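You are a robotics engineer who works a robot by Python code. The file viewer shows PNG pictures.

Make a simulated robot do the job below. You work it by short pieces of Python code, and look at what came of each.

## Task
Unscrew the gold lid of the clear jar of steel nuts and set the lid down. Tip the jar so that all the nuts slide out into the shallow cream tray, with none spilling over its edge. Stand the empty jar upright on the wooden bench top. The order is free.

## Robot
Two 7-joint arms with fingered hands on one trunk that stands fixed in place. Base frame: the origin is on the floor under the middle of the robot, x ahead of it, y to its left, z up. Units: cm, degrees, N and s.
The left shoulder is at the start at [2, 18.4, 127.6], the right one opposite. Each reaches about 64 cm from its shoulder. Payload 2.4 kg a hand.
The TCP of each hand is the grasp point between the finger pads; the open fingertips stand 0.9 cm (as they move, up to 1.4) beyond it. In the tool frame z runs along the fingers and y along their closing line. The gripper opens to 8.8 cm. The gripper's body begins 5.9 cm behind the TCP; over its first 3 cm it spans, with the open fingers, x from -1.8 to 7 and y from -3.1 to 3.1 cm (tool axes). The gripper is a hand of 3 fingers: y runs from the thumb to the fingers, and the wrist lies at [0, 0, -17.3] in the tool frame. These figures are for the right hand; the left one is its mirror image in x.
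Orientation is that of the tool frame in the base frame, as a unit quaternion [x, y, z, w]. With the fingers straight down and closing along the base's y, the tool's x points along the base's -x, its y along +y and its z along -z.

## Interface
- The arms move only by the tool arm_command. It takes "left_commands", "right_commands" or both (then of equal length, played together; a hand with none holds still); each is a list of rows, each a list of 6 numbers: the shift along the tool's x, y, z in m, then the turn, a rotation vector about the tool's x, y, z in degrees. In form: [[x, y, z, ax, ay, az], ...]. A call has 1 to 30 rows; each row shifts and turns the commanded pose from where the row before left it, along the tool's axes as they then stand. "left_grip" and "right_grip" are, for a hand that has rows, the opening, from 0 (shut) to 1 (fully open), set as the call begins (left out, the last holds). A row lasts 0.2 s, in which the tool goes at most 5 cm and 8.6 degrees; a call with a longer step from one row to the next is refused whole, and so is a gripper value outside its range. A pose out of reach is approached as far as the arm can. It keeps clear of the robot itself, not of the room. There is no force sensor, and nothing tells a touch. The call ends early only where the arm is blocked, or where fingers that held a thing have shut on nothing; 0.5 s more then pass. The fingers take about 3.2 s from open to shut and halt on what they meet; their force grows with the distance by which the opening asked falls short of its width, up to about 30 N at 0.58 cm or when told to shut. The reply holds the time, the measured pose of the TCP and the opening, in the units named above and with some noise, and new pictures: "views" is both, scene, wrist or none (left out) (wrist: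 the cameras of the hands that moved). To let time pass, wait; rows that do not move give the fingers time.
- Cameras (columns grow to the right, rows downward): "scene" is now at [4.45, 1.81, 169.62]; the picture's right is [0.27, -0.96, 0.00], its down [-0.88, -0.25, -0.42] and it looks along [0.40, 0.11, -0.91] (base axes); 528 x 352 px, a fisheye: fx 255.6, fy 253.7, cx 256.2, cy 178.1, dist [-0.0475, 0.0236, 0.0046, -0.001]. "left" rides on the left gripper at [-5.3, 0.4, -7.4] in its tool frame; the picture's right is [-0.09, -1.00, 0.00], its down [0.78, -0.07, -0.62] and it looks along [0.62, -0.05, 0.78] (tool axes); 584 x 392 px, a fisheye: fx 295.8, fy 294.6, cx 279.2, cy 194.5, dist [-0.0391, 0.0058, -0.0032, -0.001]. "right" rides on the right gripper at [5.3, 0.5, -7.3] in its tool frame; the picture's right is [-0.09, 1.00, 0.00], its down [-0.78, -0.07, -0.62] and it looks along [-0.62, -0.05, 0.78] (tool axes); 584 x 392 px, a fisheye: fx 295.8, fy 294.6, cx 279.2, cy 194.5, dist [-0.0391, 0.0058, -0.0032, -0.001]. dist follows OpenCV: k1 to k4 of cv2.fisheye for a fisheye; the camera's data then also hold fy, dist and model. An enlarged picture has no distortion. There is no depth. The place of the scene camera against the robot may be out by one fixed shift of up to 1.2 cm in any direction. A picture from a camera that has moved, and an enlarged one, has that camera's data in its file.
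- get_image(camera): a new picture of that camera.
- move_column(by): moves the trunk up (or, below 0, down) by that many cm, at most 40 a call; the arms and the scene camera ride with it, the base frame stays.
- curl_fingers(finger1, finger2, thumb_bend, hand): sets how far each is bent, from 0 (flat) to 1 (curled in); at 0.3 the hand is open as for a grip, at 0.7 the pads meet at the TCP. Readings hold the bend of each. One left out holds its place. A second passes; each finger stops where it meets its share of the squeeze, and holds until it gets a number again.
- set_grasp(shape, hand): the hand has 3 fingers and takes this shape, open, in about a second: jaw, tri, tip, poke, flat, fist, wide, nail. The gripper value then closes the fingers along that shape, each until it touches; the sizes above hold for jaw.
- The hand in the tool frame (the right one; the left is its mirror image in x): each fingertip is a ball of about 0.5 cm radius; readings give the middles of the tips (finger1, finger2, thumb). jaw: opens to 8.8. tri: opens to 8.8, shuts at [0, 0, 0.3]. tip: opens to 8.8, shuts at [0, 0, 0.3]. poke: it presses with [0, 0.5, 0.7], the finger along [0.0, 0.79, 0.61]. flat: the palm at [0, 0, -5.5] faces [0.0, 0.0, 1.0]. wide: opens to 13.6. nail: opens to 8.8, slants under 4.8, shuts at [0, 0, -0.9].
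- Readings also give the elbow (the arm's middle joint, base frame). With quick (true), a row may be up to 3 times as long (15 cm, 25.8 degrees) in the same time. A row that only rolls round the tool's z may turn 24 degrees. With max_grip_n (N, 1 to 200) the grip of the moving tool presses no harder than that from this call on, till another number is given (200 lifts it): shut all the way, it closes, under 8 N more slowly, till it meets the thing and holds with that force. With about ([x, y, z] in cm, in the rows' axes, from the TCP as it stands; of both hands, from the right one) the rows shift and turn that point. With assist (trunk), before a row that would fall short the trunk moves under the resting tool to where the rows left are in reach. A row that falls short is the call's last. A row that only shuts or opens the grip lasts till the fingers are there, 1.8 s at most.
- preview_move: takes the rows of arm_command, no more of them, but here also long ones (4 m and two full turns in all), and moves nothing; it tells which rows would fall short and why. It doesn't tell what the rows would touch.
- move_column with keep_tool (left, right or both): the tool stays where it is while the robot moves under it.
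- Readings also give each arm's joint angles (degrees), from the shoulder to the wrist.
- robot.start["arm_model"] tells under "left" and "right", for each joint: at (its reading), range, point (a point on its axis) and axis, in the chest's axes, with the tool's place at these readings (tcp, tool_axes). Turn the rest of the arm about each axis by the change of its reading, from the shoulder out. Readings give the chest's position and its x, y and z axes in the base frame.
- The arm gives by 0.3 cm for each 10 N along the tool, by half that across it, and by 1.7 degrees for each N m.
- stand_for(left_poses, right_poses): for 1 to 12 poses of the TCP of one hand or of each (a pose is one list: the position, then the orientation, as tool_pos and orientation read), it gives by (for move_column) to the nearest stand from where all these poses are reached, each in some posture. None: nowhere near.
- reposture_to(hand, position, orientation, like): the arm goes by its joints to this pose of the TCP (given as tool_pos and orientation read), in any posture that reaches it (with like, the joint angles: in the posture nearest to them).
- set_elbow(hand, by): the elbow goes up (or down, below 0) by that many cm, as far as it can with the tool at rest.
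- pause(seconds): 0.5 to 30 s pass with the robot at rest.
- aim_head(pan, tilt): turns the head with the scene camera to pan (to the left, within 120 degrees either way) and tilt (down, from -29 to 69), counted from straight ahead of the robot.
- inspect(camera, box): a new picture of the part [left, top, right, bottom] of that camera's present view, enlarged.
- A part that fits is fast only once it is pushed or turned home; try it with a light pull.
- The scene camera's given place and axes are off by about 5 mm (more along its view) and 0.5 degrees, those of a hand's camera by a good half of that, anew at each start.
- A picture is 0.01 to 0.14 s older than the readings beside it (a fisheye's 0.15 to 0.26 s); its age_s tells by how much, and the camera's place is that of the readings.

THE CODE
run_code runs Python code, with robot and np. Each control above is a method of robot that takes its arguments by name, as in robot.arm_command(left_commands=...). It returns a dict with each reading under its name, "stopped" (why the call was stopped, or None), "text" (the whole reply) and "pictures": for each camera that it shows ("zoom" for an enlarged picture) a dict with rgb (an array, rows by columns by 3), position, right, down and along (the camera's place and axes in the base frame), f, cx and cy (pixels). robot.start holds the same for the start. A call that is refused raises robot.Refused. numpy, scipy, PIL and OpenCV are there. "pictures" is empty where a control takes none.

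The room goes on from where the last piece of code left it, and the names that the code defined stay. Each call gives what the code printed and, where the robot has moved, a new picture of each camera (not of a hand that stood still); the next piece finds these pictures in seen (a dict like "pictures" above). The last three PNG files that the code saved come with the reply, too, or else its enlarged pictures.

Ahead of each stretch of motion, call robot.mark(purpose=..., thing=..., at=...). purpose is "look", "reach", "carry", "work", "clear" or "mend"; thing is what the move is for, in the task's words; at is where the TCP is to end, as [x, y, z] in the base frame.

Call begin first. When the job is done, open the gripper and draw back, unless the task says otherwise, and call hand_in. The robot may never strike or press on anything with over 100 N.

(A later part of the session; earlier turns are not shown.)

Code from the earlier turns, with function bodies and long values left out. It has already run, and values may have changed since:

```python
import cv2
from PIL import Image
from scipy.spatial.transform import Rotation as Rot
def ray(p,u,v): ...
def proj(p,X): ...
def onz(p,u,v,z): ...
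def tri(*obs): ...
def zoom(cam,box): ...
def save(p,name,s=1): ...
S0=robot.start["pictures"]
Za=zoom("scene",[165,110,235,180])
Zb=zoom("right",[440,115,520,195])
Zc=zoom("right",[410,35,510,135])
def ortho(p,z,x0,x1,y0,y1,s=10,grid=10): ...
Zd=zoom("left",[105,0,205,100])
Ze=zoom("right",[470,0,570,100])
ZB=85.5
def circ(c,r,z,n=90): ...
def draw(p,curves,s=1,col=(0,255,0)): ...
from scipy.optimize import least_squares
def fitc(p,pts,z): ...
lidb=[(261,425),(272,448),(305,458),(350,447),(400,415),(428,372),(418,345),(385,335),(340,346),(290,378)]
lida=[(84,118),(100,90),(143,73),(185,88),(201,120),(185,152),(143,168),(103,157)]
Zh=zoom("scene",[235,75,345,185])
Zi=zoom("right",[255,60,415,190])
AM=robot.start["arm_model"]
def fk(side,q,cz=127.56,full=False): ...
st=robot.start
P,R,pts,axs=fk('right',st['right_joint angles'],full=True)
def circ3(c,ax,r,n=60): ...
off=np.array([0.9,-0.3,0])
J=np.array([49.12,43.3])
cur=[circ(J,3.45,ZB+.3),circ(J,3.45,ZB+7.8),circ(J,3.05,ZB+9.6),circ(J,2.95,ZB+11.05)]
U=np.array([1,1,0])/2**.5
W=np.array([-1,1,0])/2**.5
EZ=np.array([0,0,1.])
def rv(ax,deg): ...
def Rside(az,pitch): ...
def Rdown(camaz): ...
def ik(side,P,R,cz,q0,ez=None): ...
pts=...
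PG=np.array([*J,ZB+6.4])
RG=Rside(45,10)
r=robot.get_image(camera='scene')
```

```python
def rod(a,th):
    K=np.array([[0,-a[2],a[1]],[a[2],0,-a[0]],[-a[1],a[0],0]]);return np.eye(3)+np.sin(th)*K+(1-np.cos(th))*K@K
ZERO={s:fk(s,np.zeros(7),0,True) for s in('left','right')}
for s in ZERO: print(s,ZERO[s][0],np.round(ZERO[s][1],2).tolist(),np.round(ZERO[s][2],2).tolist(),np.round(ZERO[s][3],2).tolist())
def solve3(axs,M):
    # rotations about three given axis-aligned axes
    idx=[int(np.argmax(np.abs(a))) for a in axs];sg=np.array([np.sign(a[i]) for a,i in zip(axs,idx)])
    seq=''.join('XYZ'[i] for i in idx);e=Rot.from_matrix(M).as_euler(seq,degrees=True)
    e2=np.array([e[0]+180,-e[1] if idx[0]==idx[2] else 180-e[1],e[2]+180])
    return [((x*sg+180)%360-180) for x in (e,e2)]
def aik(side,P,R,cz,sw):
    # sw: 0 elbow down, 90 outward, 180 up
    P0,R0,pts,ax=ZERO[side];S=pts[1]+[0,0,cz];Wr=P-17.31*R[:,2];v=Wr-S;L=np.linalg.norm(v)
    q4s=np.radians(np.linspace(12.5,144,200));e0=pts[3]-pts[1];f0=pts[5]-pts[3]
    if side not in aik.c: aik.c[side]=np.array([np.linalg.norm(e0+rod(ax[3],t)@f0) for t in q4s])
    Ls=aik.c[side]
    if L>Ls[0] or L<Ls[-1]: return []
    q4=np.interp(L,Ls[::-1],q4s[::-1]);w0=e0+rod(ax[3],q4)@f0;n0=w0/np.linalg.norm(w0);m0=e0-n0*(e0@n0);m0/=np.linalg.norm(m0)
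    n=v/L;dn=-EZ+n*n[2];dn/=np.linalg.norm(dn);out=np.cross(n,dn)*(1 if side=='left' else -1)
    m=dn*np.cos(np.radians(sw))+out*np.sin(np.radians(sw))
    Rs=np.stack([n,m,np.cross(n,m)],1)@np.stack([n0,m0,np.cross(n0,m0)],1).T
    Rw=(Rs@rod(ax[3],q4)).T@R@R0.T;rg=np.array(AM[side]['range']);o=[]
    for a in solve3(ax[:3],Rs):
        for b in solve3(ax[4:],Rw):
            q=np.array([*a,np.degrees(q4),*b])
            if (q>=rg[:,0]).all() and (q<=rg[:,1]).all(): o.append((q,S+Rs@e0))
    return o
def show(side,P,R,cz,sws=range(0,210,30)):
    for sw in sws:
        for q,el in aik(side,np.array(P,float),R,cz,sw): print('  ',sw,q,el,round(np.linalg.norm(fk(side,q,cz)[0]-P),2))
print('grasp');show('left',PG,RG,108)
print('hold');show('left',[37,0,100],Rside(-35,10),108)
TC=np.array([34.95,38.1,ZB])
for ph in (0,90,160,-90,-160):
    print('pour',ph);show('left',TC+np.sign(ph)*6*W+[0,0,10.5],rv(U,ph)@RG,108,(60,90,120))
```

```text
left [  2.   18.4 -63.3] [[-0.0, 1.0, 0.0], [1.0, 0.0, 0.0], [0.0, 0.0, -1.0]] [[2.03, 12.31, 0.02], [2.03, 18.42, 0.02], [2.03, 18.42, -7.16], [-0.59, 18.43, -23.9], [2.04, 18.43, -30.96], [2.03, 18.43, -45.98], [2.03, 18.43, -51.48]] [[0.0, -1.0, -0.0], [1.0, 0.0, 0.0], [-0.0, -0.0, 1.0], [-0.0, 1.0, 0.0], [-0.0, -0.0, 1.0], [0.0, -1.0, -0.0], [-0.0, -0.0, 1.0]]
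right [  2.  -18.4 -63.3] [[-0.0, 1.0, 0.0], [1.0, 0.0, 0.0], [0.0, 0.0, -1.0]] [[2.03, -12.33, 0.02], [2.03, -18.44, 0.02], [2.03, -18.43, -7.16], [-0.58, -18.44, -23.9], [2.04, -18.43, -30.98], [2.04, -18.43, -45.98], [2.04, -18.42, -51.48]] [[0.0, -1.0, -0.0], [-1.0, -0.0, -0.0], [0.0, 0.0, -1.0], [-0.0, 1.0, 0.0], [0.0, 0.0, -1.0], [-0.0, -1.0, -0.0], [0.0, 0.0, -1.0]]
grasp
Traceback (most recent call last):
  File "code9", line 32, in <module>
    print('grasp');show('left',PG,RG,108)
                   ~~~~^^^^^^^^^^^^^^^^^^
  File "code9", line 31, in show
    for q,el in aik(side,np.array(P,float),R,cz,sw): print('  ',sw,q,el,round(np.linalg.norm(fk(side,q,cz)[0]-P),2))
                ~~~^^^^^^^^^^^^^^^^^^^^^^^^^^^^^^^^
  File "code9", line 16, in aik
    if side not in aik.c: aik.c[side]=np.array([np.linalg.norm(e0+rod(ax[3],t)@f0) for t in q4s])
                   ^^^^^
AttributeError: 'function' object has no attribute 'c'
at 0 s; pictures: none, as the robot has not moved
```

```python
aik.c={}
print('grasp');show('left',PG,RG,108)
print('hold');show('left',[37,0,100],Rside(-35,10),108)
TC=np.array([34.95,38.1,ZB])
for ph in (0,90,160,-90,-160):
    print('pour',ph);show('left',TC+np.sign(ph)*6*W+[0,0,10.5],rv(U,ph)@RG,108,(60,90,120))
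```

```text
grasp
   60 [ 39.3  45.1 143.6  75.7 158.1 -59.4 171. ] [15.  34.3 95.4] 0.01
   60 [ 39.3  45.1 143.6  75.7 -21.9  59.4  -9. ] [15.  34.3 95.4] 0.01
   90 [ 62.4  54.7 101.4  75.7  -8.4  64.5  11.7] [ 16.4  36.5 101.1] 0.01
   120 [91.  50.9 54.  75.7  5.9 64.9 32.7] [ 18.8  35.6 106.8] 0.01
   150 [ 105.6   36.7   19.4   75.7 -160.4  -60.7 -126.5] [ 21.7  32.  110.9] 0.01
   150 [105.6  36.7  19.4  75.7  19.6  60.7  53.5] [ 21.7  32.  110.9] 0.01
   180 [ 107.9   19.2   -6.1   75.7 -148.4  -52.4 -105.9] [ 24.2  26.6 112.5] 0.01
   180 [107.9  19.2  -6.1  75.7  31.6  52.4  74.1] [ 24.2  26.6 112.5] 0.01
hold
   30 [ 27.2  17.4 142.8 132.9  10.9  62.8 -66.8] [14.5 24.1 88.2] 0.0
   60 [ 49.5  34.9 118.5 132.9   5.1  58.8 -34.7] [18.8 30.2 95.4] 0.0
   90 [ 82.5  40.2  83.8 132.9  -2.5  58.2  -1.4] [ 21.8  31.9 105.1] 0.0
   120 [112.5  30.   52.  132.9  -9.2  61.1  31.3] [ 22.7  28.6 114.9] 0.01
   150 [131.2  10.   31.3 132.9 -12.9  66.7  62.2] [ 21.4  21.2 122. ] 0.01
   180 [142.  -14.2  17.5 132.9 -13.   73.2  91.6] [ 18.2  11.8 124.6] 0.01
pour 0
   90 [ 32.7  77.7 127.1 130.8 -10.1  94.3   8.5] [  7.2  41.3 102.8] 0.01
   120 [126.1  67.4  21.5 130.8   3.2  96.   36.6] [ 11.6  40.1 112. ] 0.01
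pour 90
   60 [164.9 129.9   2.9 129.8 142.1 -83.7  76.8] [ 0.6 36.8 92.6] 0.01
   60 [ 164.9  129.9    2.9  129.8  -37.9   83.7 -103.2] [ 0.6 36.8 92.6] 0.0
   120 [122.9  75.   17.5 129.8  -8.9 107.4 -52.3] [  9.2  41.3 109.7] 0.0
pour 160
   60 [157.3 134.4   7.3 126.6 128.4 -68.5  14.9] [-1.9 35.7 91.8] 0.01
   60 [ 157.3  134.4    7.3  126.6  -51.6   68.5 -165.1] [-1.9 35.7 91.8] 0.01
   90 [157.9 108.6  -8.6 126.6 136.6 -89.   33.8] [ 1.4 41.  99.6] 0.01
   90 [ 157.9  108.6   -8.6  126.6  -43.4   89.  -146.2] [ 1.4 41.  99.6] 0.0
   120 [ 109.4   80.6   25.6  126.6  151.4 -105.4   56.2] [  7.6  41.8 107.5] 0.01
   120 [ 109.4   80.6   25.6  126.6  -28.6  105.4 -123.8] [  7.6  41.8 107.5] 0.01
pour -90
   90 [ 47.4  69.3 107.4 123.3 155.1 -89.1 -79. ] [ 10.5  39.9 101.3] 0.01
   90 [ 47.4  69.3 107.4 123.3 -24.9  89.1 101. ] [ 10.5  39.9 101.3] 0.01
   120 [106.4  60.4  36.9 123.3 -10.6  97.5 126.9] [ 15.3  38.5 109.7] 0.01
pour -160
   90 [ 49.8  62.7 100.7 116.1 144.7 -98.8  -7. ] [12.5 38.5 99.8] 0.01
   120 [  95.5   54.7   43.6  116.1  -14.3  109.9 -162.5] [ 17.4  36.9 107.6] 0.01
at 0 s; pictures: none, as the robot has not moved
```

```python
PRE=PG-8.5*U+[0,0,4.5]
print(PRE);show('left',PRE,RG,110,(90,105,120,135))
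qL=aik('left',PRE,RG,110,115)[0][0]
q0=np.array(st['left_joint angles'])
for t in np.linspace(0,1,9):
    p,r,pts,_=fk('left',q0+(qL-q0)*t,127.56,True);print(round(t,2),p,pts[5],pts[3])
def quat(R): return Rot.from_matrix(R).as_quat().tolist()
def pose(r,s): return np.array(r[s+'_tool_pos'],float),Rot.from_quat(r[s+'_orientation']).as_matrix()
CMD={s:pose(st,s) for s in('left','right')}
def rows(start,poses):
    P,R=start;o=[]
    for p,r in poses:
        o.append([*(R.T@(p-P)/100),*np.degrees(Rot.from_matrix(R.T@r).as_rotvec())]);P,R=p,r
    return [[float(x) for x in a] for a in o]
def ease(n,k=1.):
    t=np.arange(1,n+1)/n;return k*(0.5-0.5*np.cos(np.pi*t))+(1-k)*t
def slerp(R0,R1,t): return R0@Rot.from_rotvec(Rot.from_matrix(R0.T@R1).as_rotvec()*t).as_matrix()
def line(a,b,n,k=1.): return [(a[0]+(np.array(b[0])-a[0])*t,slerp(a[1],b[1],t)) for t in ease(n,k)]
def rep(r,sides=('left','right')):
    print('t',r['time_s'],'stopped',r['stopped'],'chest',r['chest position'])
    for s in sides:
        p,R=pose(r,s)
        print(s,r[s+'_tool_pos'],'err',np.round(p-CMD[s][0],2).tolist(),np.round(np.degrees(Rot.from_matrix(CMD[s][1].T@R).as_rotvec()),2).tolist(),'w',r[s+'_gripper_width'],'tips',r[s+'_fingertips'],'q',r[s+'_joint angles'],'el',r[s+'_elbow'])
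def go(left=None,right=None,**kw):
    global LAST
    a={}
    for s,ps in(('left',left),('right',right)):
        if ps: a[s+'_commands']=rows(CMD[s],ps)
    r=robot.arm_command(**a,**kw);LAST=r
    for s,ps in(('left',left),('right',right)):
        if ps: CMD[s]=ps[-1]
    rep(r)
    if r['stopped']: print(r['text'])
    return r
```

```text
[43.1 37.3 96.4]
   90 [ 62.3  62.9  99.7 106.9  -6.7  87.6  10.5] [ 13.9  38.5 104.3] 0.01
   105 [ 87.2  61.6  68.  106.9   1.2  88.2  23. ] [ 15.5  38.3 108.4] 0.01
   120 [105.4  55.   42.9 106.9   9.1  87.1  35.4] [ 17.2  37.  112.2] 0.01
   135 [ 115.6   45.3   25.5  106.9 -163.4  -84.3 -132.5] [ 18.9  34.6 115.5] 0.01
   135 [115.6  45.3  25.5 106.9  16.6  84.3  47.5] [ 18.9  34.6 115.5] 0.01
0.0 [ 21.7  24.3 117.5] [ 21.7  24.3 134.8] [  8.8  15.1 150.4]
0.12 [ 26.3  23.  114. ] [ 24.4  23.  131.2] [ 12.3  18.3 149.3]
0.25 [ 30.9  20.4 111.3] [ 26.2  21.6 127.9] [ 15.5  21.4 147.3]
0.38 [ 35.3  17.7 109.8] [ 27.5  20.2 125. ] [ 17.9  24.5 144.6]
0.5 [ 39.5  16.2 109.7] [ 28.5  19.3 122.7] [ 19.5  27.4 141.4]
0.62 [ 43.2  17.3 110.7] [ 29.4  19.2 121. ] [ 20.2  30.3 137.9]
0.75 [ 45.8  21.6 112.1] [ 30.2  20.  119.5] [ 20.   32.9 134.4]
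0.88 [ 46.   28.7 113.1] [ 30.8  22.1 118.2] [ 18.7  35.4 131.2]
1.0 [ 43.1  37.3 114. ] [ 31.1  25.2 117. ] [ 16.6  37.5 128.5]
at 0 s; pictures: none, as the robot has not moved
```

```python
robot.mark(purpose="reach",thing="clear jar of steel nuts",at=PRE.tolist())
r=robot.reposture_to(hand='left',position=(PRE+[0,0,17.5]).tolist(),orientation=quat(RG),like=qL.tolist())
print(r['text'])
if not r['stopped'] and np.linalg.norm(pose(r,'left')[0]-PRE-[0,0,17.5])<1:
    r=robot.move_column(by=-17.5);print(r['text'])
    CMD['left']=(PRE.copy(),RG);CMD['right']=(CMD['right'][0]-[0,0,17.5],CMD['right'][1]);rep(r);LAST=r
```

```text
time_s: 2.8
left_tool_pos: [43.04, 37.41, 113.84]
left_orientation: [-0.291, 0.708, 0.246, 0.595]
left_gripper_width: 8.78
left_shape: jaw
left_bend: [0.3, 0.3, 0.3]
left_fingertips: [[-0.77, 4.84, 0.3], [0.76, 4.99, 0.29], [0.08, -4.95, 0.26]]
left_joint angles: [101.7, 57.1, 48.3, 106.8, 6.9, 87.4, 32.3]
left_elbow: [16.42, 37.07, 128.77]
right_tool_pos: [27.37, 4.19, 125.75]
right_orientation: [0.0, 1.0, -0.001, 0.001]
right_gripper_width: 8.82
right_shape: jaw
right_bend: [0.3, 0.3, 0.3]
right_fingertips: [[0.76, 4.88, 0.45], [-0.7, 4.97, 0.39], [0.02, -4.99, 0.3]]
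right_joint angles: [148.9, -4.7, 56.3, 85.8, -24.1, -73.6, -29.8]
right_elbow: [15.33, -14.18, 147.1]
trunk travel left (down, up): [-48.9, 34.1]
chest position: [0.07, -0.03, 127.53]
chest axes: [[1.0, 0.0, -0.0003], [0.0, 1.0, -0.0001], [0.0003, 0.0001, 1.0]]
head pan, tilt: [15.7, 65.4]
time_s: 5.3
left_tool_pos: [43.06, 37.48, 96.62]
left_orientation: [-0.293, 0.708, 0.245, 0.594]
left_gripper_width: 8.78
left_shape: jaw
left_bend: [0.3, 0.3, 0.3]
left_fingertips: [[-0.77, 4.84, 0.3], [0.76, 4.99, 0.29], [0.08, -4.95, 0.26]]
left_joint angles: [101.7, 57.2, 48.7, 107.0, 7.0, 87.5, 32.0]
left_elbow: [16.74, 37.5, 111.28]
right_tool_pos: [27.24, 4.21, 108.39]
right_orientation: [0.0, 1.0, -0.001, 0.001]
right_gripper_width: 8.82
right_shape: jaw
right_bend: [0.3, 0.3, 0.3]
right_fingertips: [[0.76, 4.88, 0.45], [-0.7, 4.97, 0.39], [0.02, -4.99, 0.3]]
right_joint angles: [149.1, -4.7, 56.4, 85.6, -23.9, -74.0, -29.9]
right_elbow: [15.63, -14.42, 129.54]
trunk travel left (down, up): [-31.4, 51.6]
chest position: [0.04, 0.06, 109.87]
chest axes: [[1.0, 0.0, -0.0003], [0.0, 1.0, -0.0002], [0.0003, 0.0002, 1.0]]
head pan, tilt: [15.7, 65.5]
t 5.3 stopped None chest [0.04, 0.06, 109.87]
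left [43.06, 37.48, 96.62] err [-0.05, 0.19, 0.22] [0.1, 0.04, -0.05] w 8.78 tips [[-0.77, 4.84, 0.3], [0.76, 4.99, 0.29], [0.08, -4.95, 0.26]] q [101.7, 57.2, 48.7, 107.0, 7.0, 87.5, 32.0] el [16.74, 37.5, 111.28]
right [27.24, 4.21, 108.39] err [-0.1, 0.04, 0.11] [0.0, 0.0, 0.0] w 8.82 tips [[0.76, 4.88, 0.45], [-0.7, 4.97, 0.39], [0.02, -4.99, 0.3]] q [149.1, -4.7, 56.4, 85.6, -23.9, -74.0, -29.9] el [15.63, -14.42, 129.54]
at 5 s; pictures: scene, right, left
```

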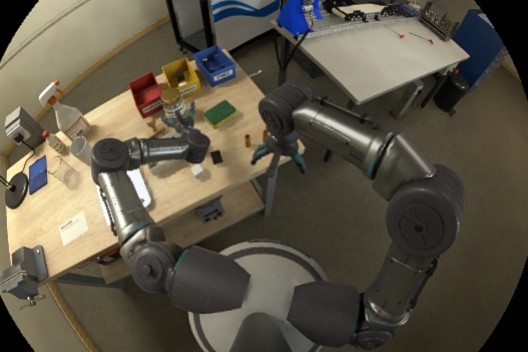

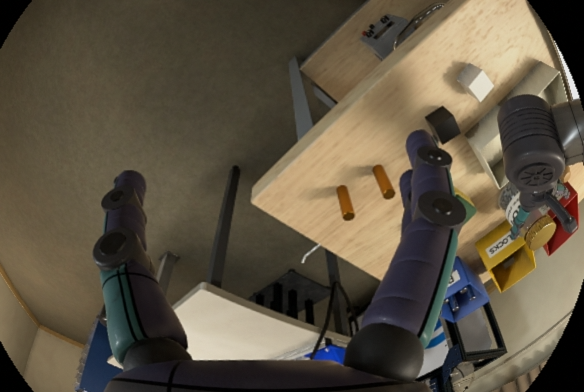

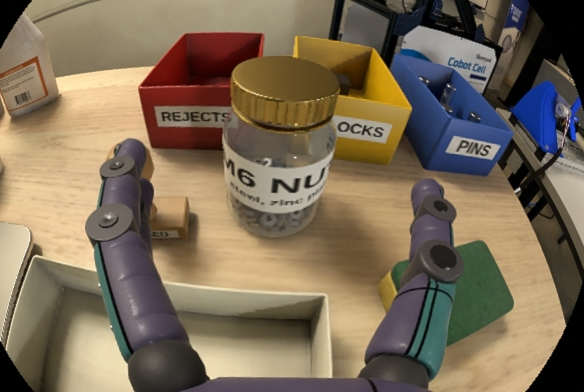

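```python
np.set_printoptions(precision=2,suppress=True,linewidth=200)
S1=dict(seen)
Z1=zoom('left',[185,45,385,245])
cur=[circ(J,3.45,ZB+.3),circ(J,3.45,ZB+7.8),circ(J,3.05,ZB+9.6),circ(J,2.95,ZB+11.05)]
save(draw(Z1,cur,2),'a.png')
TR=np.array([[25.38,41.23,89.5],[31.79,47.72,89.5],[44.42,34.87,89.5],[38.16,28.47,89.5]])
def poly(P,n=20): return np.concatenate([np.linspace(P[i],P[(i+1)%len(P)],n) for i in range(len(P))])
save(draw(S1['left'],[poly(TR)],2),'b.png')
HP=np.array([36,3,98.9]);HR=Rside(-45,10)
L=[(np.array([42,25,98.9]),Rside(10,10)),(HP,HR)]+[(HP,HR)]*9
Rr=[(np.array([33,-6,110]),Rdown(90)),(HP+[0,0,9],Rdown(-20)),(HP+[0,0,4.1],Rdown(-20))]+[(HP+[0,0,4.1],Rdown(-20+42*i)) for i in range(1,9)]
print(robot.preview_move(left_commands=rows(CMD['left'],L),right_commands=rows(CMD['right'],Rr))['text'])
show('right',HP+[0,0,4.1],Rdown(-20),110)
```

```text
every row is in reach
left fingertips at the last pose, as now bent (base frame): [[39.8, 6.2, 99.6], [39.6, 6.4, 98.1], [32.7, -0.7, 98.8]]
right fingertips at the last pose, as now bent (base frame): [[33.1, -1.1, 102.7], [31.9, 0.0, 102.7], [39.4, 6.6, 102.8]]
   90 [102.2    0.08  97.6   65.85  98.23 101.79  -2.57] [ 25.34 -15.89 115.42] 0.03
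   120 [117.7   -1.32  72.03  65.85 -57.22 -86.06 171.55] [ 23.53 -15.41 120.4 ] 0.02
   120 [117.7   -1.32  72.03  65.85 122.78  86.06  -8.45] [ 23.53 -15.41 120.4 ] 0.02
   150 [131.19  -9.18  47.55  65.85 -30.16 -74.43 159.25] [ 20.73 -12.72 124.05] 0.01
   150 [131.19  -9.18  47.55  65.85 149.84  74.43 -20.75] [ 20.73 -12.72 124.05] 0.02
   180 [140.66 -21.8   24.36  65.85   0.03 -70.04 142.23] [ 17.69  -8.55 125.38] 0.01
at 5 s; pictures: scene, a.png, b.png
```

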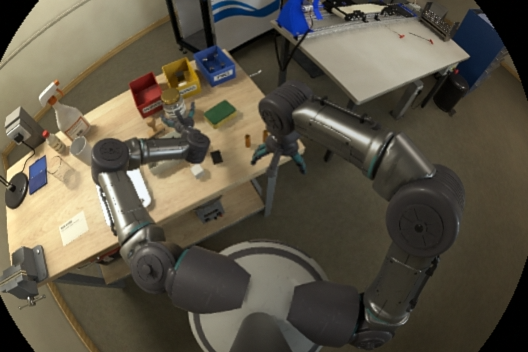

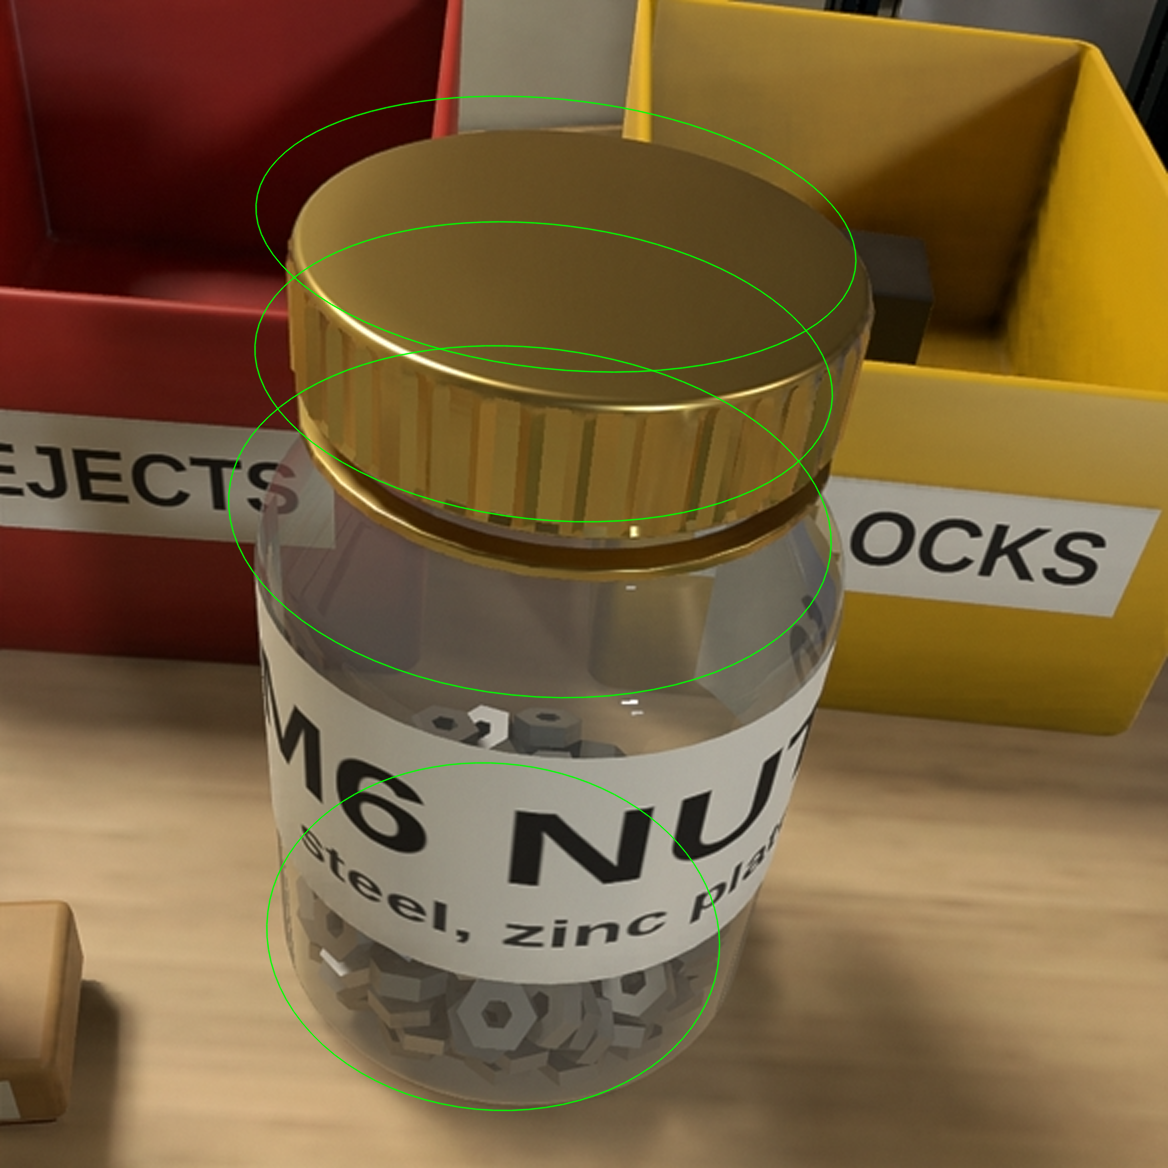

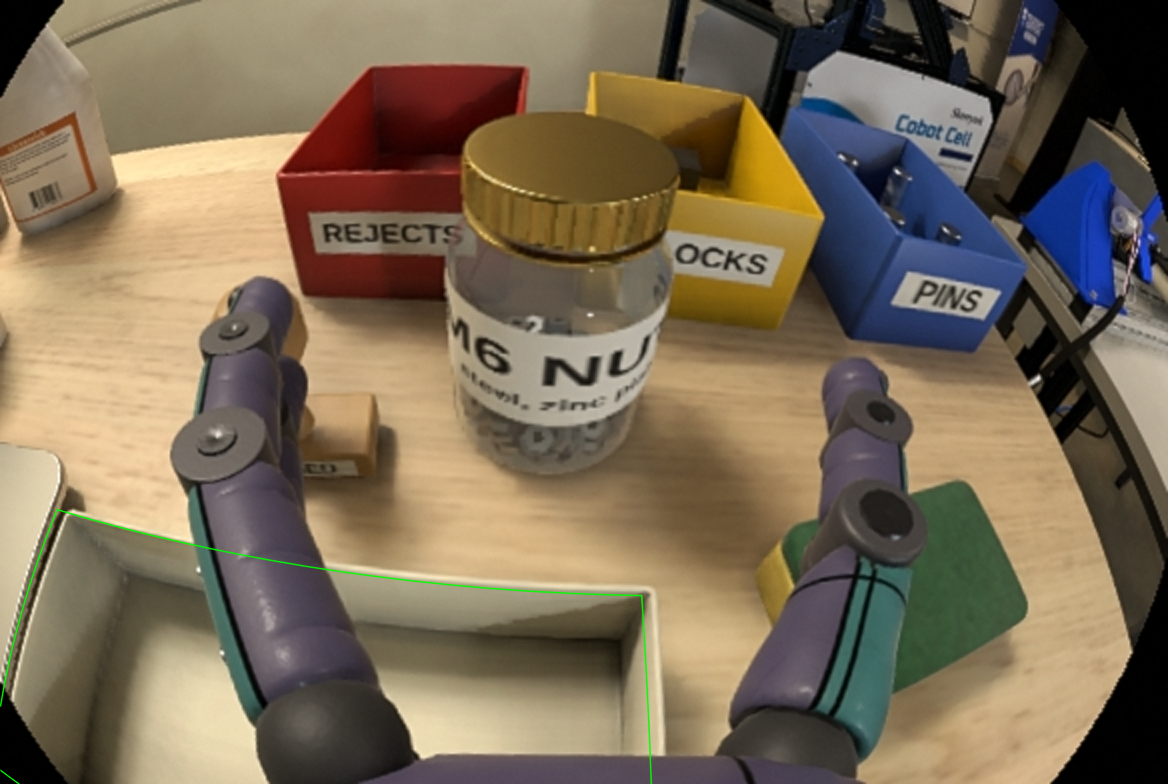

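```python
def h2(pts,s=2): return [((u+.5)/s-.5,(v+.5)/s-.5) for u,v in pts]
def dcirc(p,pts,C):
    uv=proj(p,C);o=[]
    for q in pts: o.append(cv2.pointPolygonTest(uv.astype(np.float32),(float(q[0]),float(q[1])),True))
    return np.array(o)
def dline(p,pts,c,a):
    o=[]
    for q in pts:
        e,d=ray(p,*q);n=np.cross(d,a);o.append(abs((c-e)@n)/np.linalg.norm(n))
    return np.array(o)
top=h2([(290,245),(320,190),(400,148),(520,131),(640,139),(760,176),(840,232),(870,290),(340,322),(400,358),(500,391),(620,408),(700,406),(800,374)])
bot=h2([(302,420),(380,482),(480,519),(600,538),(700,531),(790,494)])
sil=h2([(255,575),(275,800),(288,930),(845,580),(793,790),(755,915)])
base=h2([(330,1035),(420,1090),(520,1104),(620,1086),(700,1030)])
baseb=[(104,305),(110,275),(135,243),(170,217),(205,207),(240,211)]
def f(x):
    c=x[:2];zt,rt,zl,zb,rb=x[2:7];o=x[7:10]
    return np.r_[dcirc(Z1,top,circ(c,rt,zt,300))/2,dcirc(Z1,bot,circ(c,rt+.08,zl,300))/2,dcirc(Z1,base,circ(c,rb-.1,zb+.1,300))/2,(dline(Z1,sil,np.array([*c,0]),EZ)-rb)*20,
      dcirc(Zb,lidb,circ(c,rt,zt,300)+o),dcirc(Zb,baseb,circ(c,rb-.1,zb+.1,300)+o),o/0.4]
s=least_squares(f,[*J,96.4,2.95,95,85.5,3.45,0.01,0.01,0.01],diff_step=None,x_scale=1,jac=lambda x:np.stack([(f(x+e*.01)-f(x-e*.01))/.02 for e in np.eye(10)],1))
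print(s.x,np.abs(s.fun).max())
print('FR',tri((S1['left'],326,295),(Zc,153,520)),'FL',tri((S1['left'],35,257),(Zc,509,261)))
Z2=zoom('right',[490,130,584,260]);save(Z2,'a.png',2)
Z3=zoom('scene',[130,70,230,180]);save(Z3,'b.png',2)
```

```text
[49.75 43.5  95.94  2.99 94.54 84.9   3.6  -0.27  0.28  0.16] 2.0801652170436995
FR (array([44.45, 34.73, 89.75]), [0.14, 0.14]) FL (array([31.92, 48.17, 88.76]), [0.19, 0.19])
at 5 s; pictures: a.png, b.png
```

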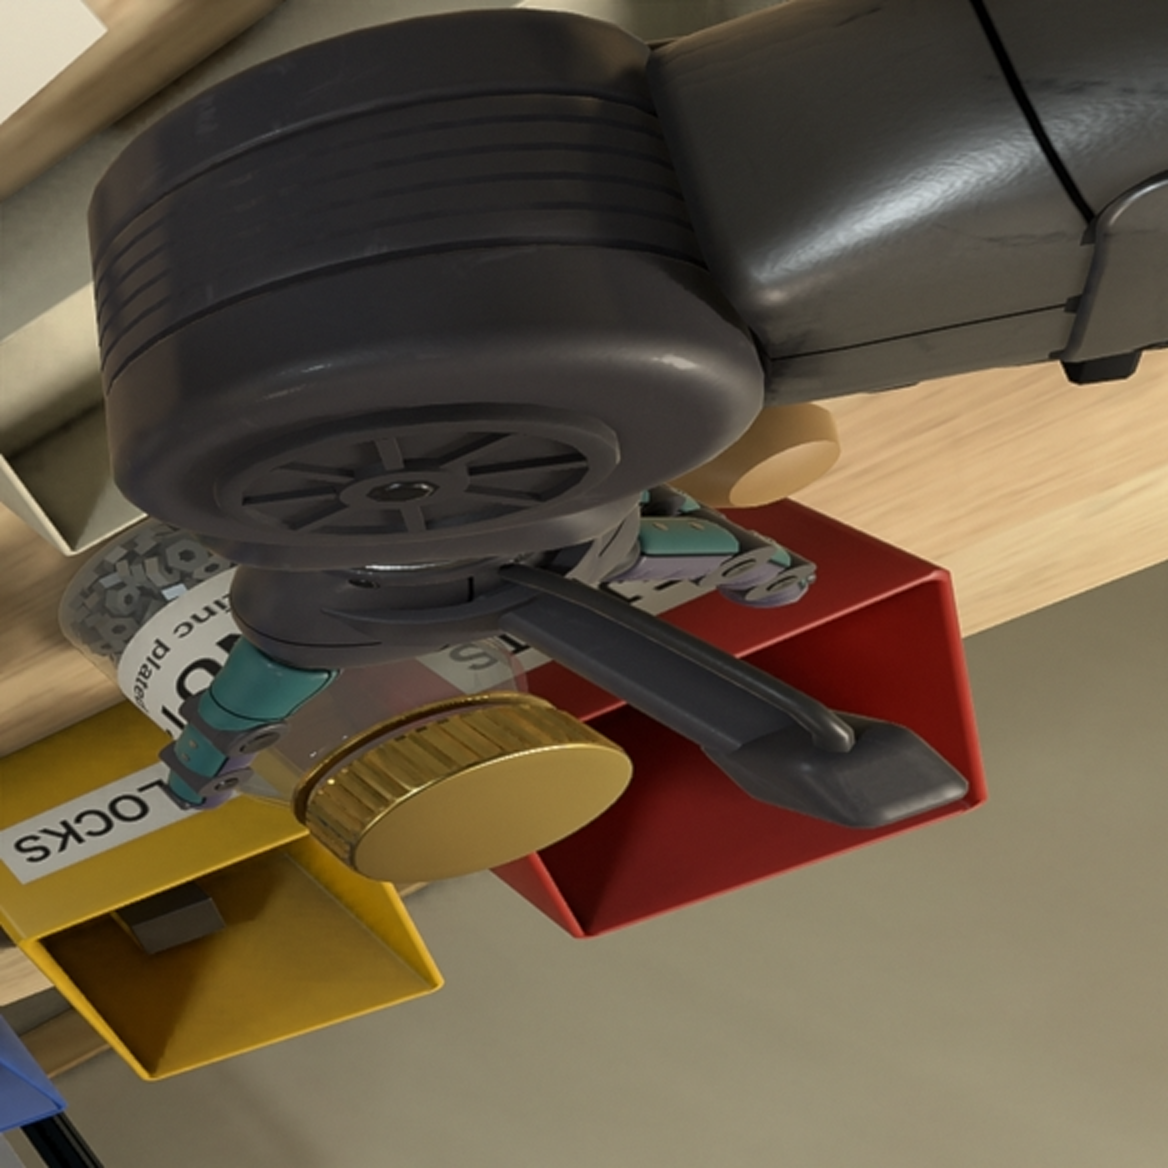

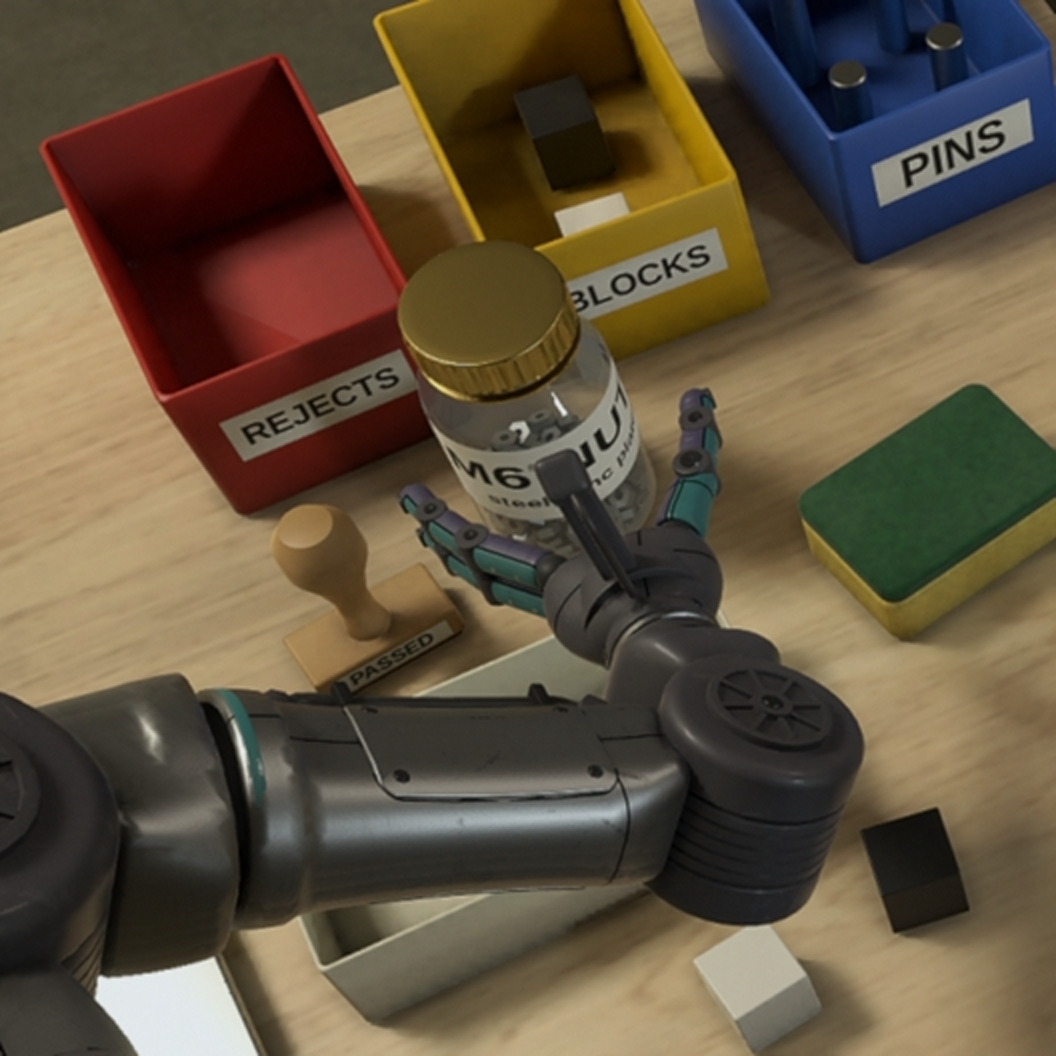

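```python
def corr(p,e):
    B=np.stack([p['right'],p['down'],p['along']],1);q=dict(p);q['position']=p['position']+B@e[:3]
    B=B@Rot.from_rotvec(np.radians(e[3:6])).as_matrix();q['right'],q['down'],q['along']=B.T;return q
L1=S1['left'];H=lambda u,v:h2([(u,v)])[0]
OBS={'FR':[('s',Za,(292,307)),('r',Zb,(76,234)),('l',L1,H(654,589)),('r',Z2,H(70,555))],
'NL':[('l',Zd,(262,159)),('r',Zc,(448,109)),('s',Z3,H(324,971))],
'NLb':[('l',Zd,(328,160)),('r',Zc,(373,108)),('s',Z3,H(374,1023))],
'rFLb':[('r',Zb,(516,167)),('l',L1,H(302,294)),('s',Z3,H(240,513))],
'rFLt':[('l',L1,H(278,175)),('s',Z3,H(163,399)),('r',Z2,H(947,572))],
'rBRt':[('l',L1,H(528,67)),('s',Z3,H(281,56)),('r',Z2,H(583,937)),('r',Zb,(499,555))],
'rBLt':[('l',L1,H(370,66)),('s',Z3,H(41,145)),('r',Z2,H(985,802))],
'yBLt':[('l',L1,H(591,72)),('s',Z3,H(375,19)),('r',Z2,H(442,986))],
'yFRb':[('l',L1,H(778,327)),('s',Z3,H(768,300)),('s',Za,(335,88))],
'T':[('l',Zd,(373,471)),('r',Ze,(252,332))],
'NR':[('s',Za,(366,444)),('r',Zc,(72,423))]}
lid2=h2([(353,858),(378,881),(440,882),(520,863),(590,822),(632,770),(610,744),(550,740),(470,762),(395,805)])
lid3=h2([(399,315),(415,272),(485,241),(545,259),(570,300),(548,346),(485,368),(425,353)])
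names=list(OBS);X0=np.concatenate([tri(*[(p,*uv) for c,p,uv in OBS[n]])[0] for n in names])
def fb(x):
    E={'s':x[7:13],'l':x[13:19],'r':x[19:25]};c=x[:2];zt,rt,zl,zb,rb=x[2:7];X=x[25:].reshape(-1,3);o=[]
    for n,P in zip(names,X):
        for cam,p,uv in OBS[n]:
            e,d=ray(corr(p,E[cam]),*uv);o+=list(np.cross(P-e,d)/0.1)
        if n in('NLb','rFLb','yFRb'): o.append((P[2]-zb-0.05)/0.1)
    z1=corr(Z1,E['l']);zb_=corr(Zb,E['r']);T=circ(c,rt,zt,200)
    return np.r_[o,dcirc(z1,top,T)/3,dcirc(z1,bot,circ(c,rt+.08,zl,200))/3,dcirc(z1,base,circ(c,rb-.15,zb+.1,200))/3,(dline(z1,sil,np.array([*c,0]),EZ)-rb)*15,
      dcirc(zb_,lidb,T)/4,dcirc(zb_,baseb,circ(c,rb-.15,zb+.1,200))/4,dcirc(corr(Z2,E['r']),lid2,T)/4,dcirc(corr(Z3,E['s']),lid3,T)/3,dcirc(corr(Za,E['s']),lida,T)/4,
      E['s']/[.7,.7,.9,.4,.4,.4],E['l']/[.2,.2,.25,.2,.2,.2],E['r']/[.2,.2,.25,.2,.2,.2]]
def lsq(f,x0,h=.01): return least_squares(f,x0,jac=lambda x:np.stack([(f(x+e*h)-f(x-e*h))/(2*h) for e in np.eye(len(x))],1),max_nfev=25)
sb=lsq(fb,np.r_[s.x[:7],np.zeros(18),X0]);x=sb.x
sd=np.sqrt(np.diag(np.linalg.inv(sb.jac.T@sb.jac)))
print(x[:7],sd[:7]);print(x[7:25].reshape(3,6));print(sd[7:25].reshape(3,6));print(dict(zip(names,x[25:].reshape(-1,3))));print(np.abs(sb.fun).max(),sb.cost)
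ERR={'scene':x[7:13],'left':x[13:19],'right':x[19:25]}
```

```text
[50.11 44.09 95.41  3.1  94.   84.06  3.71] [0.13 0.18 0.12 0.03 0.14 0.18 0.04]
[[ 0.11  0.21 -2.24 -0.44 -0.14 -0.03]
 [-0.18 -0.02  0.4  -0.15 -0.08  0.02]
 [-0.28  0.   -0.27 -0.28 -0.22 -0.27]]
[[0.36 0.34 0.31 0.2  0.21 0.16]
 [0.14 0.11 0.14 0.15 0.14 0.13]
 [0.15 0.15 0.13 0.12 0.13 0.12]]
{'FR': array([45.18, 35.14, 88.52]), 'NL': array([25.35, 41.64, 88.38]), 'NLb': array([25.33, 41.45, 84.11]), 'rFLb': array([45.52, 57.42, 84.14]), 'rFLt': array([45.57, 57.23, 91.16]), 'rBRt': array([63.96, 61.34, 91.19]), 'rBLt': array([56.57, 68.73, 91.12]), 'yBLt': array([67.26, 58.59, 91.05]), 'yFRb': array([62.79, 40.02, 84.13]), 'T': array([15.91, 41.34, 85.62]), 'NR': array([38.39, 28.37, 88.68])}
2.490976633361348 27.676743364554945
at 5 s; pictures: none, as the robot has not moved
```

```python
for k in('scene','left','right'): print(k,S0[k]['position'],S1[k]['position'])
print(Z1['position'],Z2['position'],Z3['position'])
ims=[]
for sd_,boxes in(('left',([95,125,175,205],[395,170,475,250])),('right',([390,115,470,195],[85,160,165,240]))):
    P,R=pose(LAST,sd_);sg=1 if sd_=='right' else -1
    print(sd_,R.T@(S1[sd_]['position']-P),R.T@S1[sd_]['along'],R.T@S1[sd_]['right'])
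    P0,R0=pose(st,sd_);print(sd_,R0.T@(S0[sd_]['position']-P0),R0.T@S0[sd_]['along'])
    row=[]
    for b,t in zip(boxes,([.76*sg,4.93,.33],[0,-4.97,.3])):
        z=zoom(sd_,b);c=P+R@np.array(t)
        row.append(draw(z,[circ3(c,c-z['position'],.53)]))
    ims.append(np.hstack(row))
save(np.vstack(ims),'a.png')
```

```text
scene [  4.45   1.81 169.62] [  4.45   1.83 152.01]
left [ 27.09  24.68 124.71] [ 38.39  33.25 103.04]
right [ 21.78   4.63 133.16] [ 21.95   4.59 115.72]
[ 38.39  33.25 103.04] [ 21.95   4.59 115.72] [  4.45   1.83 152.01]
left [-5.23  0.29 -7.32] [ 0.62 -0.05  0.78] [-0.08 -1.   -0.  ]
left [-5.41  0.29 -7.35] [ 0.62 -0.05  0.78]
right [ 5.28  0.37 -7.34] [-0.62 -0.05  0.78] [-0.08  1.   -0.  ]
right [ 5.55  0.45 -7.39] [-0.62 -0.05  0.78]
at 5 s; pictures: a.png
```

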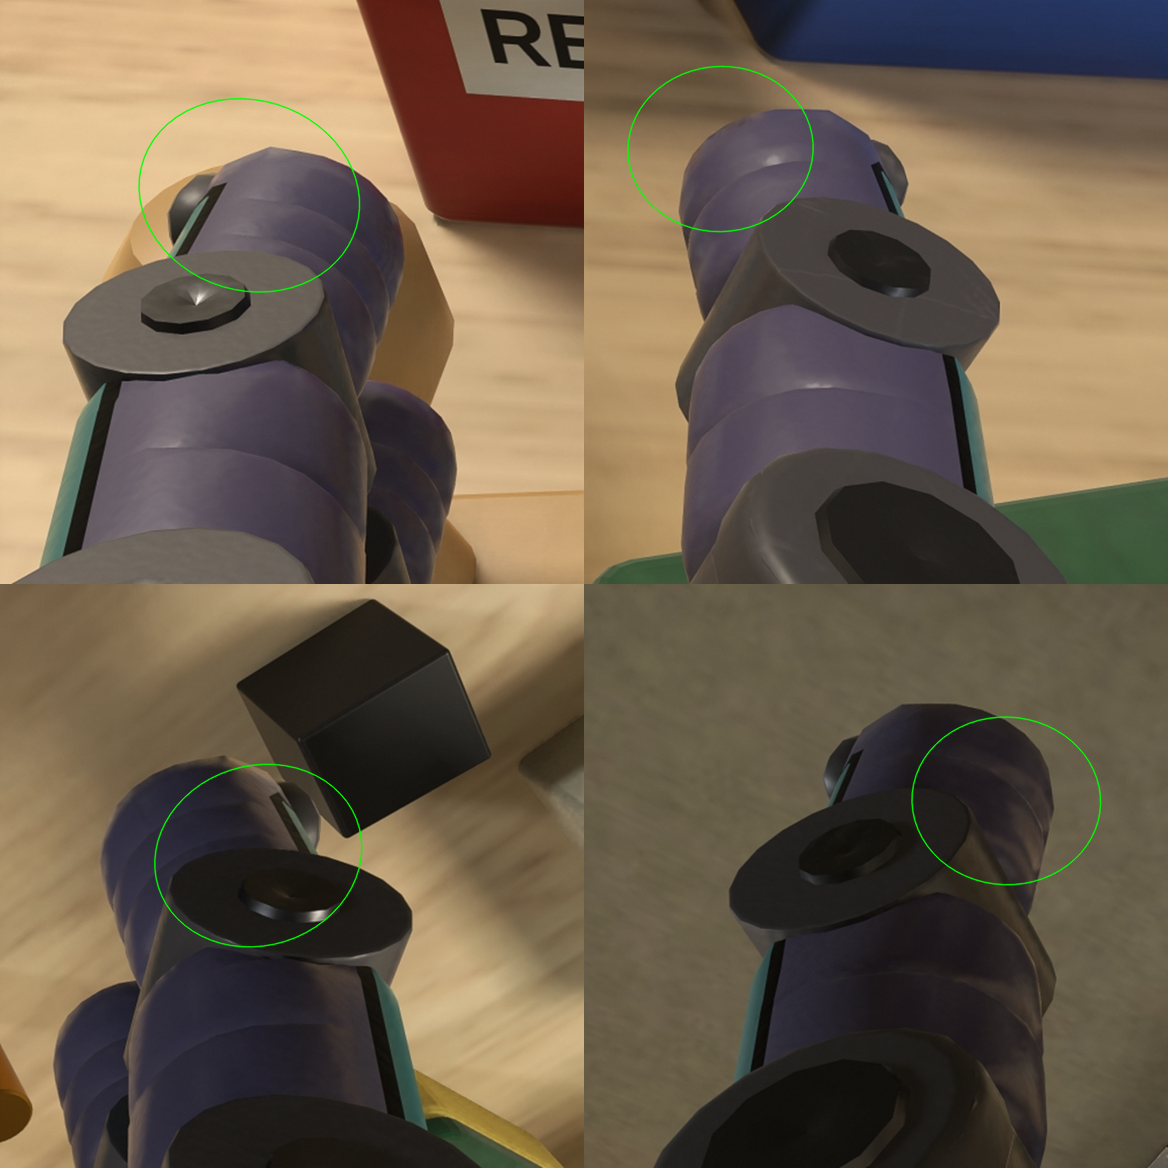

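```python
TIPS=[]
CAMT={'left':np.array([-5.3,.37,-7.37]),'right':np.array([5.33,.47,-7.33])}
for sd_,boxes,uvs in(('left',([95,125,175,205],[395,170,475,250]),((296,244),(192,192))),('right',([390,115,470,195],[85,160,165,240]),((205,265),(374,204)))):
    P,R=pose(LAST,sd_);sg=1 if sd_=='right' else -1
    for b,t,uv in zip(boxes,([.76*sg,4.93,.33],[0,-4.97,.3]),uvs):
        z=zoom(sd_,b);TIPS.append((sd_[0],z,uv,z['position']+R@(np.array(t)-CAMT[sd_])))
SETS=[tuple(S[k]['position']) for S in(S0,S1) for k in('scene','left','right')]
def fb(x):
    E={'s':x[7:13],'l':x[13:19],'r':x[19:25]};c=x[:2];zt,rt,zl,zb,rb=x[2:7];N=x[25:61].reshape(6,6);X=x[61:].reshape(-1,3);o=[];cache={}
    def C(p,cam):
        if id(p) not in cache: cache[id(p)]=corr(p,E[cam]+N[SETS.index(tuple(p['position']))])
        return cache[id(p)]
    for n,P in zip(names,X):
        for cam,p,uv in OBS[n]:
            e,d=ray(C(p,cam),*uv);v=P-e;o+=list((v-d*(v@d))/0.1)
        if n in('NLb','rFLb','yFRb'): o.append((P[2]-zb-0.05)/0.1)
    for cam,p,uv,P in TIPS:
        e,d=ray(corr(p,E[cam]),*uv);v=P-e;o+=list((v-d*(v@d))/0.06)
    z1=C(Z1,'l');zb_=C(Zb,'r');T=circ(c,rt,zt,200)
    return np.r_[o,dcirc(z1,top,T)/3,dcirc(z1,bot,circ(c,rt+.08,zl,200))/3,dcirc(z1,base,circ(c,rb-.15,zb+.1,200))/3,(dline(z1,sil,np.array([*c,0]),EZ)-rb)*15,
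      dcirc(zb_,lidb,T)/4,dcirc(zb_,baseb,circ(c,rb-.15,zb+.1,200))/4,dcirc(C(Z2,'r'),lid2,T)/4,dcirc(C(Z3,'s'),lid3,T)/3,dcirc(C(Za,'s'),lida,T)/4,
      E['s']/[.7,.7,.9,.4,.4,.4],E['l']/[.25,.25,.3,.25,.25,.25],E['r']/[.25,.25,.3,.25,.25,.25],(N/[.08,.08,.08,.08,.08,.08]).ravel()]
sb=lsq(fb,np.r_[x[:25],np.zeros(36),x[25:]]);x=sb.x
sd=np.sqrt(np.diag(np.linalg.inv(sb.jac.T@sb.jac)))
print(x[:7],sd[:7]);print(x[7:25].reshape(3,6));print(x[25:61].reshape(6,6));print(dict(zip(names,x[61:].reshape(-1,3))));print(np.abs(sb.fun).max(),sb.cost)
ERR={'scene':x[7:13],'left':x[13:19],'right':x[19:25]}
Image.new('RGB',(8,8)).save('a.png')
```

```text
[49.9  43.97 95.81  3.04 94.43 84.68  3.64] [0.13 0.14 0.12 0.03 0.14 0.19 0.04]
[[-0.31  0.15 -0.95 -0.17 -0.17 -0.15]
 [-0.21 -0.26  0.23 -0.13 -0.13 -0.03]
 [ 0.21  0.08  0.04 -0.21 -0.09 -0.14]]
[[ 0.01  0.05  0.02 -0.08  0.02 -0.04]
 [-0.02  0.02  0.   -0.01 -0.01 -0.02]
 [-0.06 -0.01  0.05 -0.01 -0.08 -0.02]
 [-0.01 -0.05 -0.03  0.08 -0.03  0.03]
 [ 0.02  0.01  0.03 -0.01  0.    0.01]
 [ 0.04  0.02 -0.05 -0.01  0.07  0.01]]
{'FR': array([45.07, 35.2 , 88.97]), 'NL': array([25.62, 41.49, 88.98]), 'NLb': array([25.61, 41.33, 84.74]), 'rFLb': array([45.43, 57.07, 84.76]), 'rFLt': array([45.43, 56.89, 91.66]), 'rBRt': array([63.67, 61.12, 91.59]), 'rBLt': array([56.28, 68.29, 91.61]), 'yBLt': array([66.9 , 58.43, 91.46]), 'yFRb': array([62.36, 40.03, 84.76]), 'T': array([16.32, 41.23, 86.23]), 'NR': array([38.44, 28.53, 89.04])}
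1.2578627718589803 18.712182107891948
at 5 s; pictures: a.png
```

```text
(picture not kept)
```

```python
J=x[:2].copy();ZB=84.7
def prof(p,pts,c,a=EZ):
    for q in pts:
        e,d=ray(p,*q);t=np.linalg.lstsq(np.stack([d,-a],1),c-e,rcond=None)[0];print(np.round([np.linalg.norm(e+d*t[0]-c-a*t[1]),t[1]],2),end=' ')
    print()
z1=corr(Z1,ERR['left'])
prof(z1,h2([(300,432),(275,480),(260,530),(255,575),(257,610),(826,505),(842,545),(846,585),(838,635)]),np.array([*J,ZB]))
save(draw(z1,[circ(J,3.62,ZB+h) for h in(.5,3,6.5,7.5)]+[circ(J,3.04,95.81),circ(J,3.05,94.0)],2),'a.png')
print('stamp top',tri((corr(Z3,ERR['scene']),*H(305,527)),(corr(Zb,ERR['right']),508,147),(corr(Z2,ERR['right']),*H(785,474))))
```

```text
[3.06 9.  ] [3.37 8.42] [3.58 7.77] [3.68 7.14] [3.69 6.62] [3.12 8.81] [3.41 8.39] [3.58 7.9 ] [3.66 7.18] 
stamp top (array([41.04, 48.46, 92.06]), [0.13, 0.16, 0.14])
at 5 s; pictures: a.png
```

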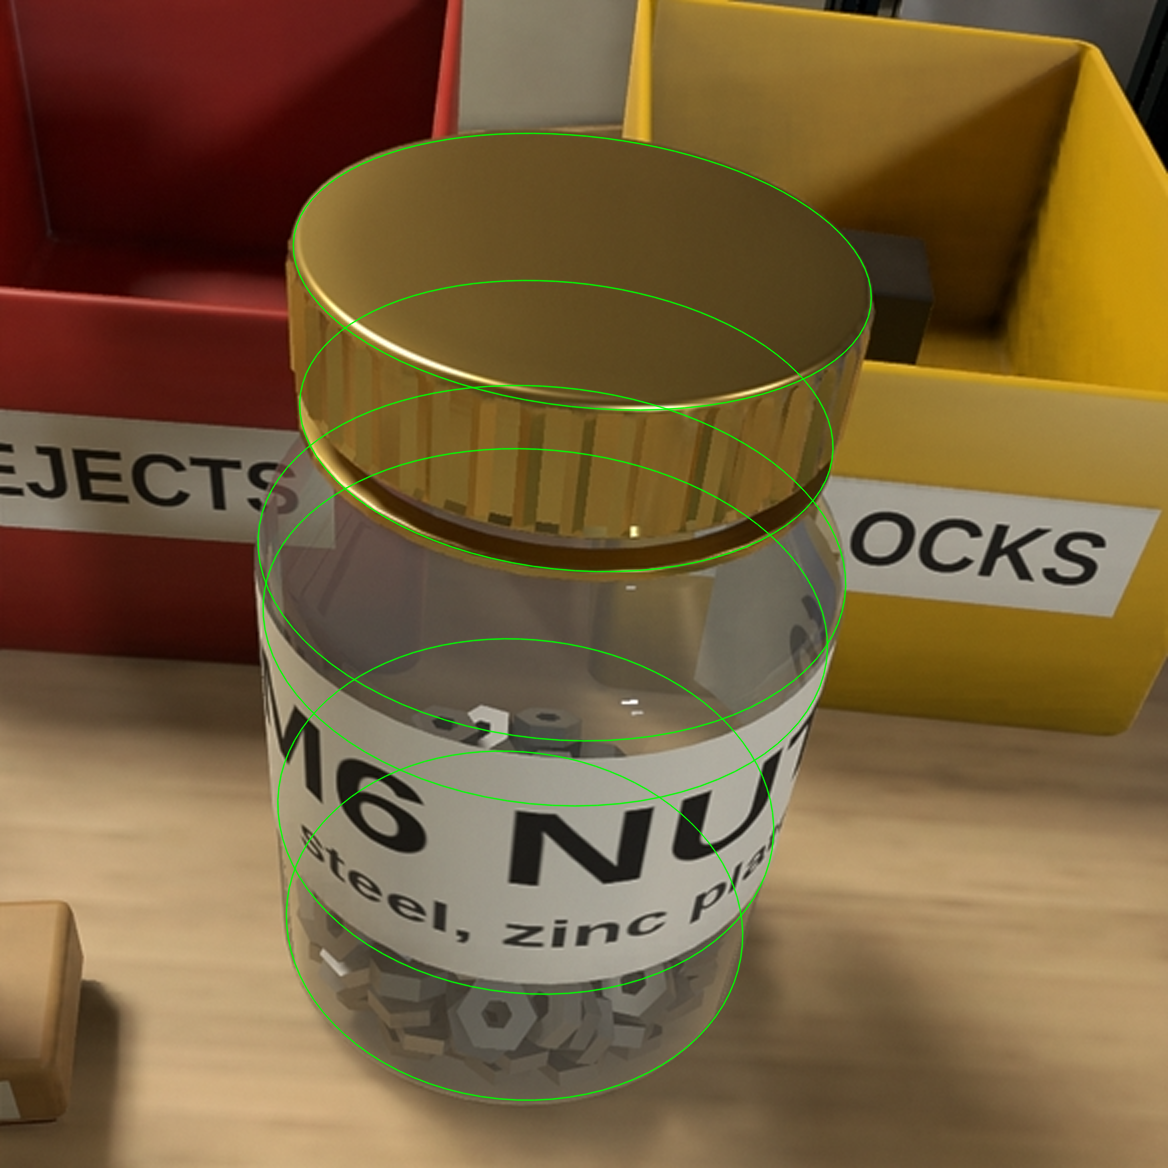

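```python
RG=Rside(45,12);PG=np.array([*J,ZB+6.3])+0.1*U
robot.mark(purpose="reach",thing="clear jar of steel nuts",at=PG.tolist())
CMD['left']=(PRE+[0,0.08,0.1],CMD['left'][1])
r=go(left=line(CMD['left'],(PG,RG),9))
```

```text
t 7.3 stopped None chest [0.02, 0.01, 110.2]
left [49.98, 43.91, 90.78] err [0.01, -0.13, -0.22] [-0.03, -0.19, -0.12] w 8.78 tips [[-0.77, 4.84, 0.3], [0.76, 4.99, 0.29], [0.08, -4.95, 0.26]] q [87.6, 45.0, 49.1, 65.5, 8.6, 58.9, 38.8] el [20.32, 33.9, 107.55]
right [27.28, 4.2, 108.29] err [-0.06, 0.03, 0.01] [0.0, 0.0, 0.0] w 8.82 tips [[0.76, 4.88, 0.45], [-0.7, 4.97, 0.39], [0.02, -4.99, 0.3]] q [149.0, -4.7, 56.3, 85.8, -24.0, -73.7, -29.8] el [15.37, -14.18, 129.93]
at 7 s; pictures: scene, left
```

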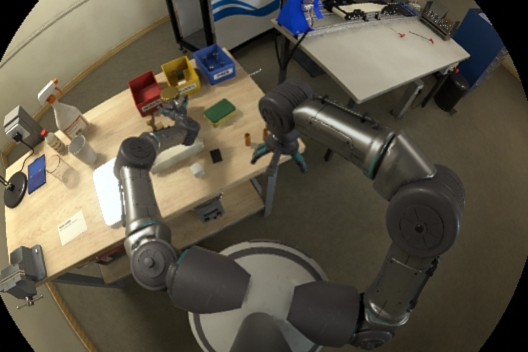

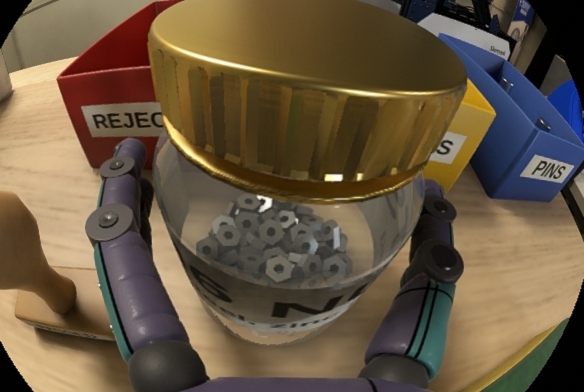

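```python
S2=dict(seen);l2=corr(S2['left'],ERR['left'])
save(draw(l2,[circ(J,3.64,ZB+h) for h in(.5,7.5)]+[circ(J,3.04,95.81),circ(J,3.05,94.0)],2),'a.png')
z=zoom('scene',[130,70,230,180]);save(z,'b.png',2)
```

```text
at 7 s; pictures: a.png, b.png
```

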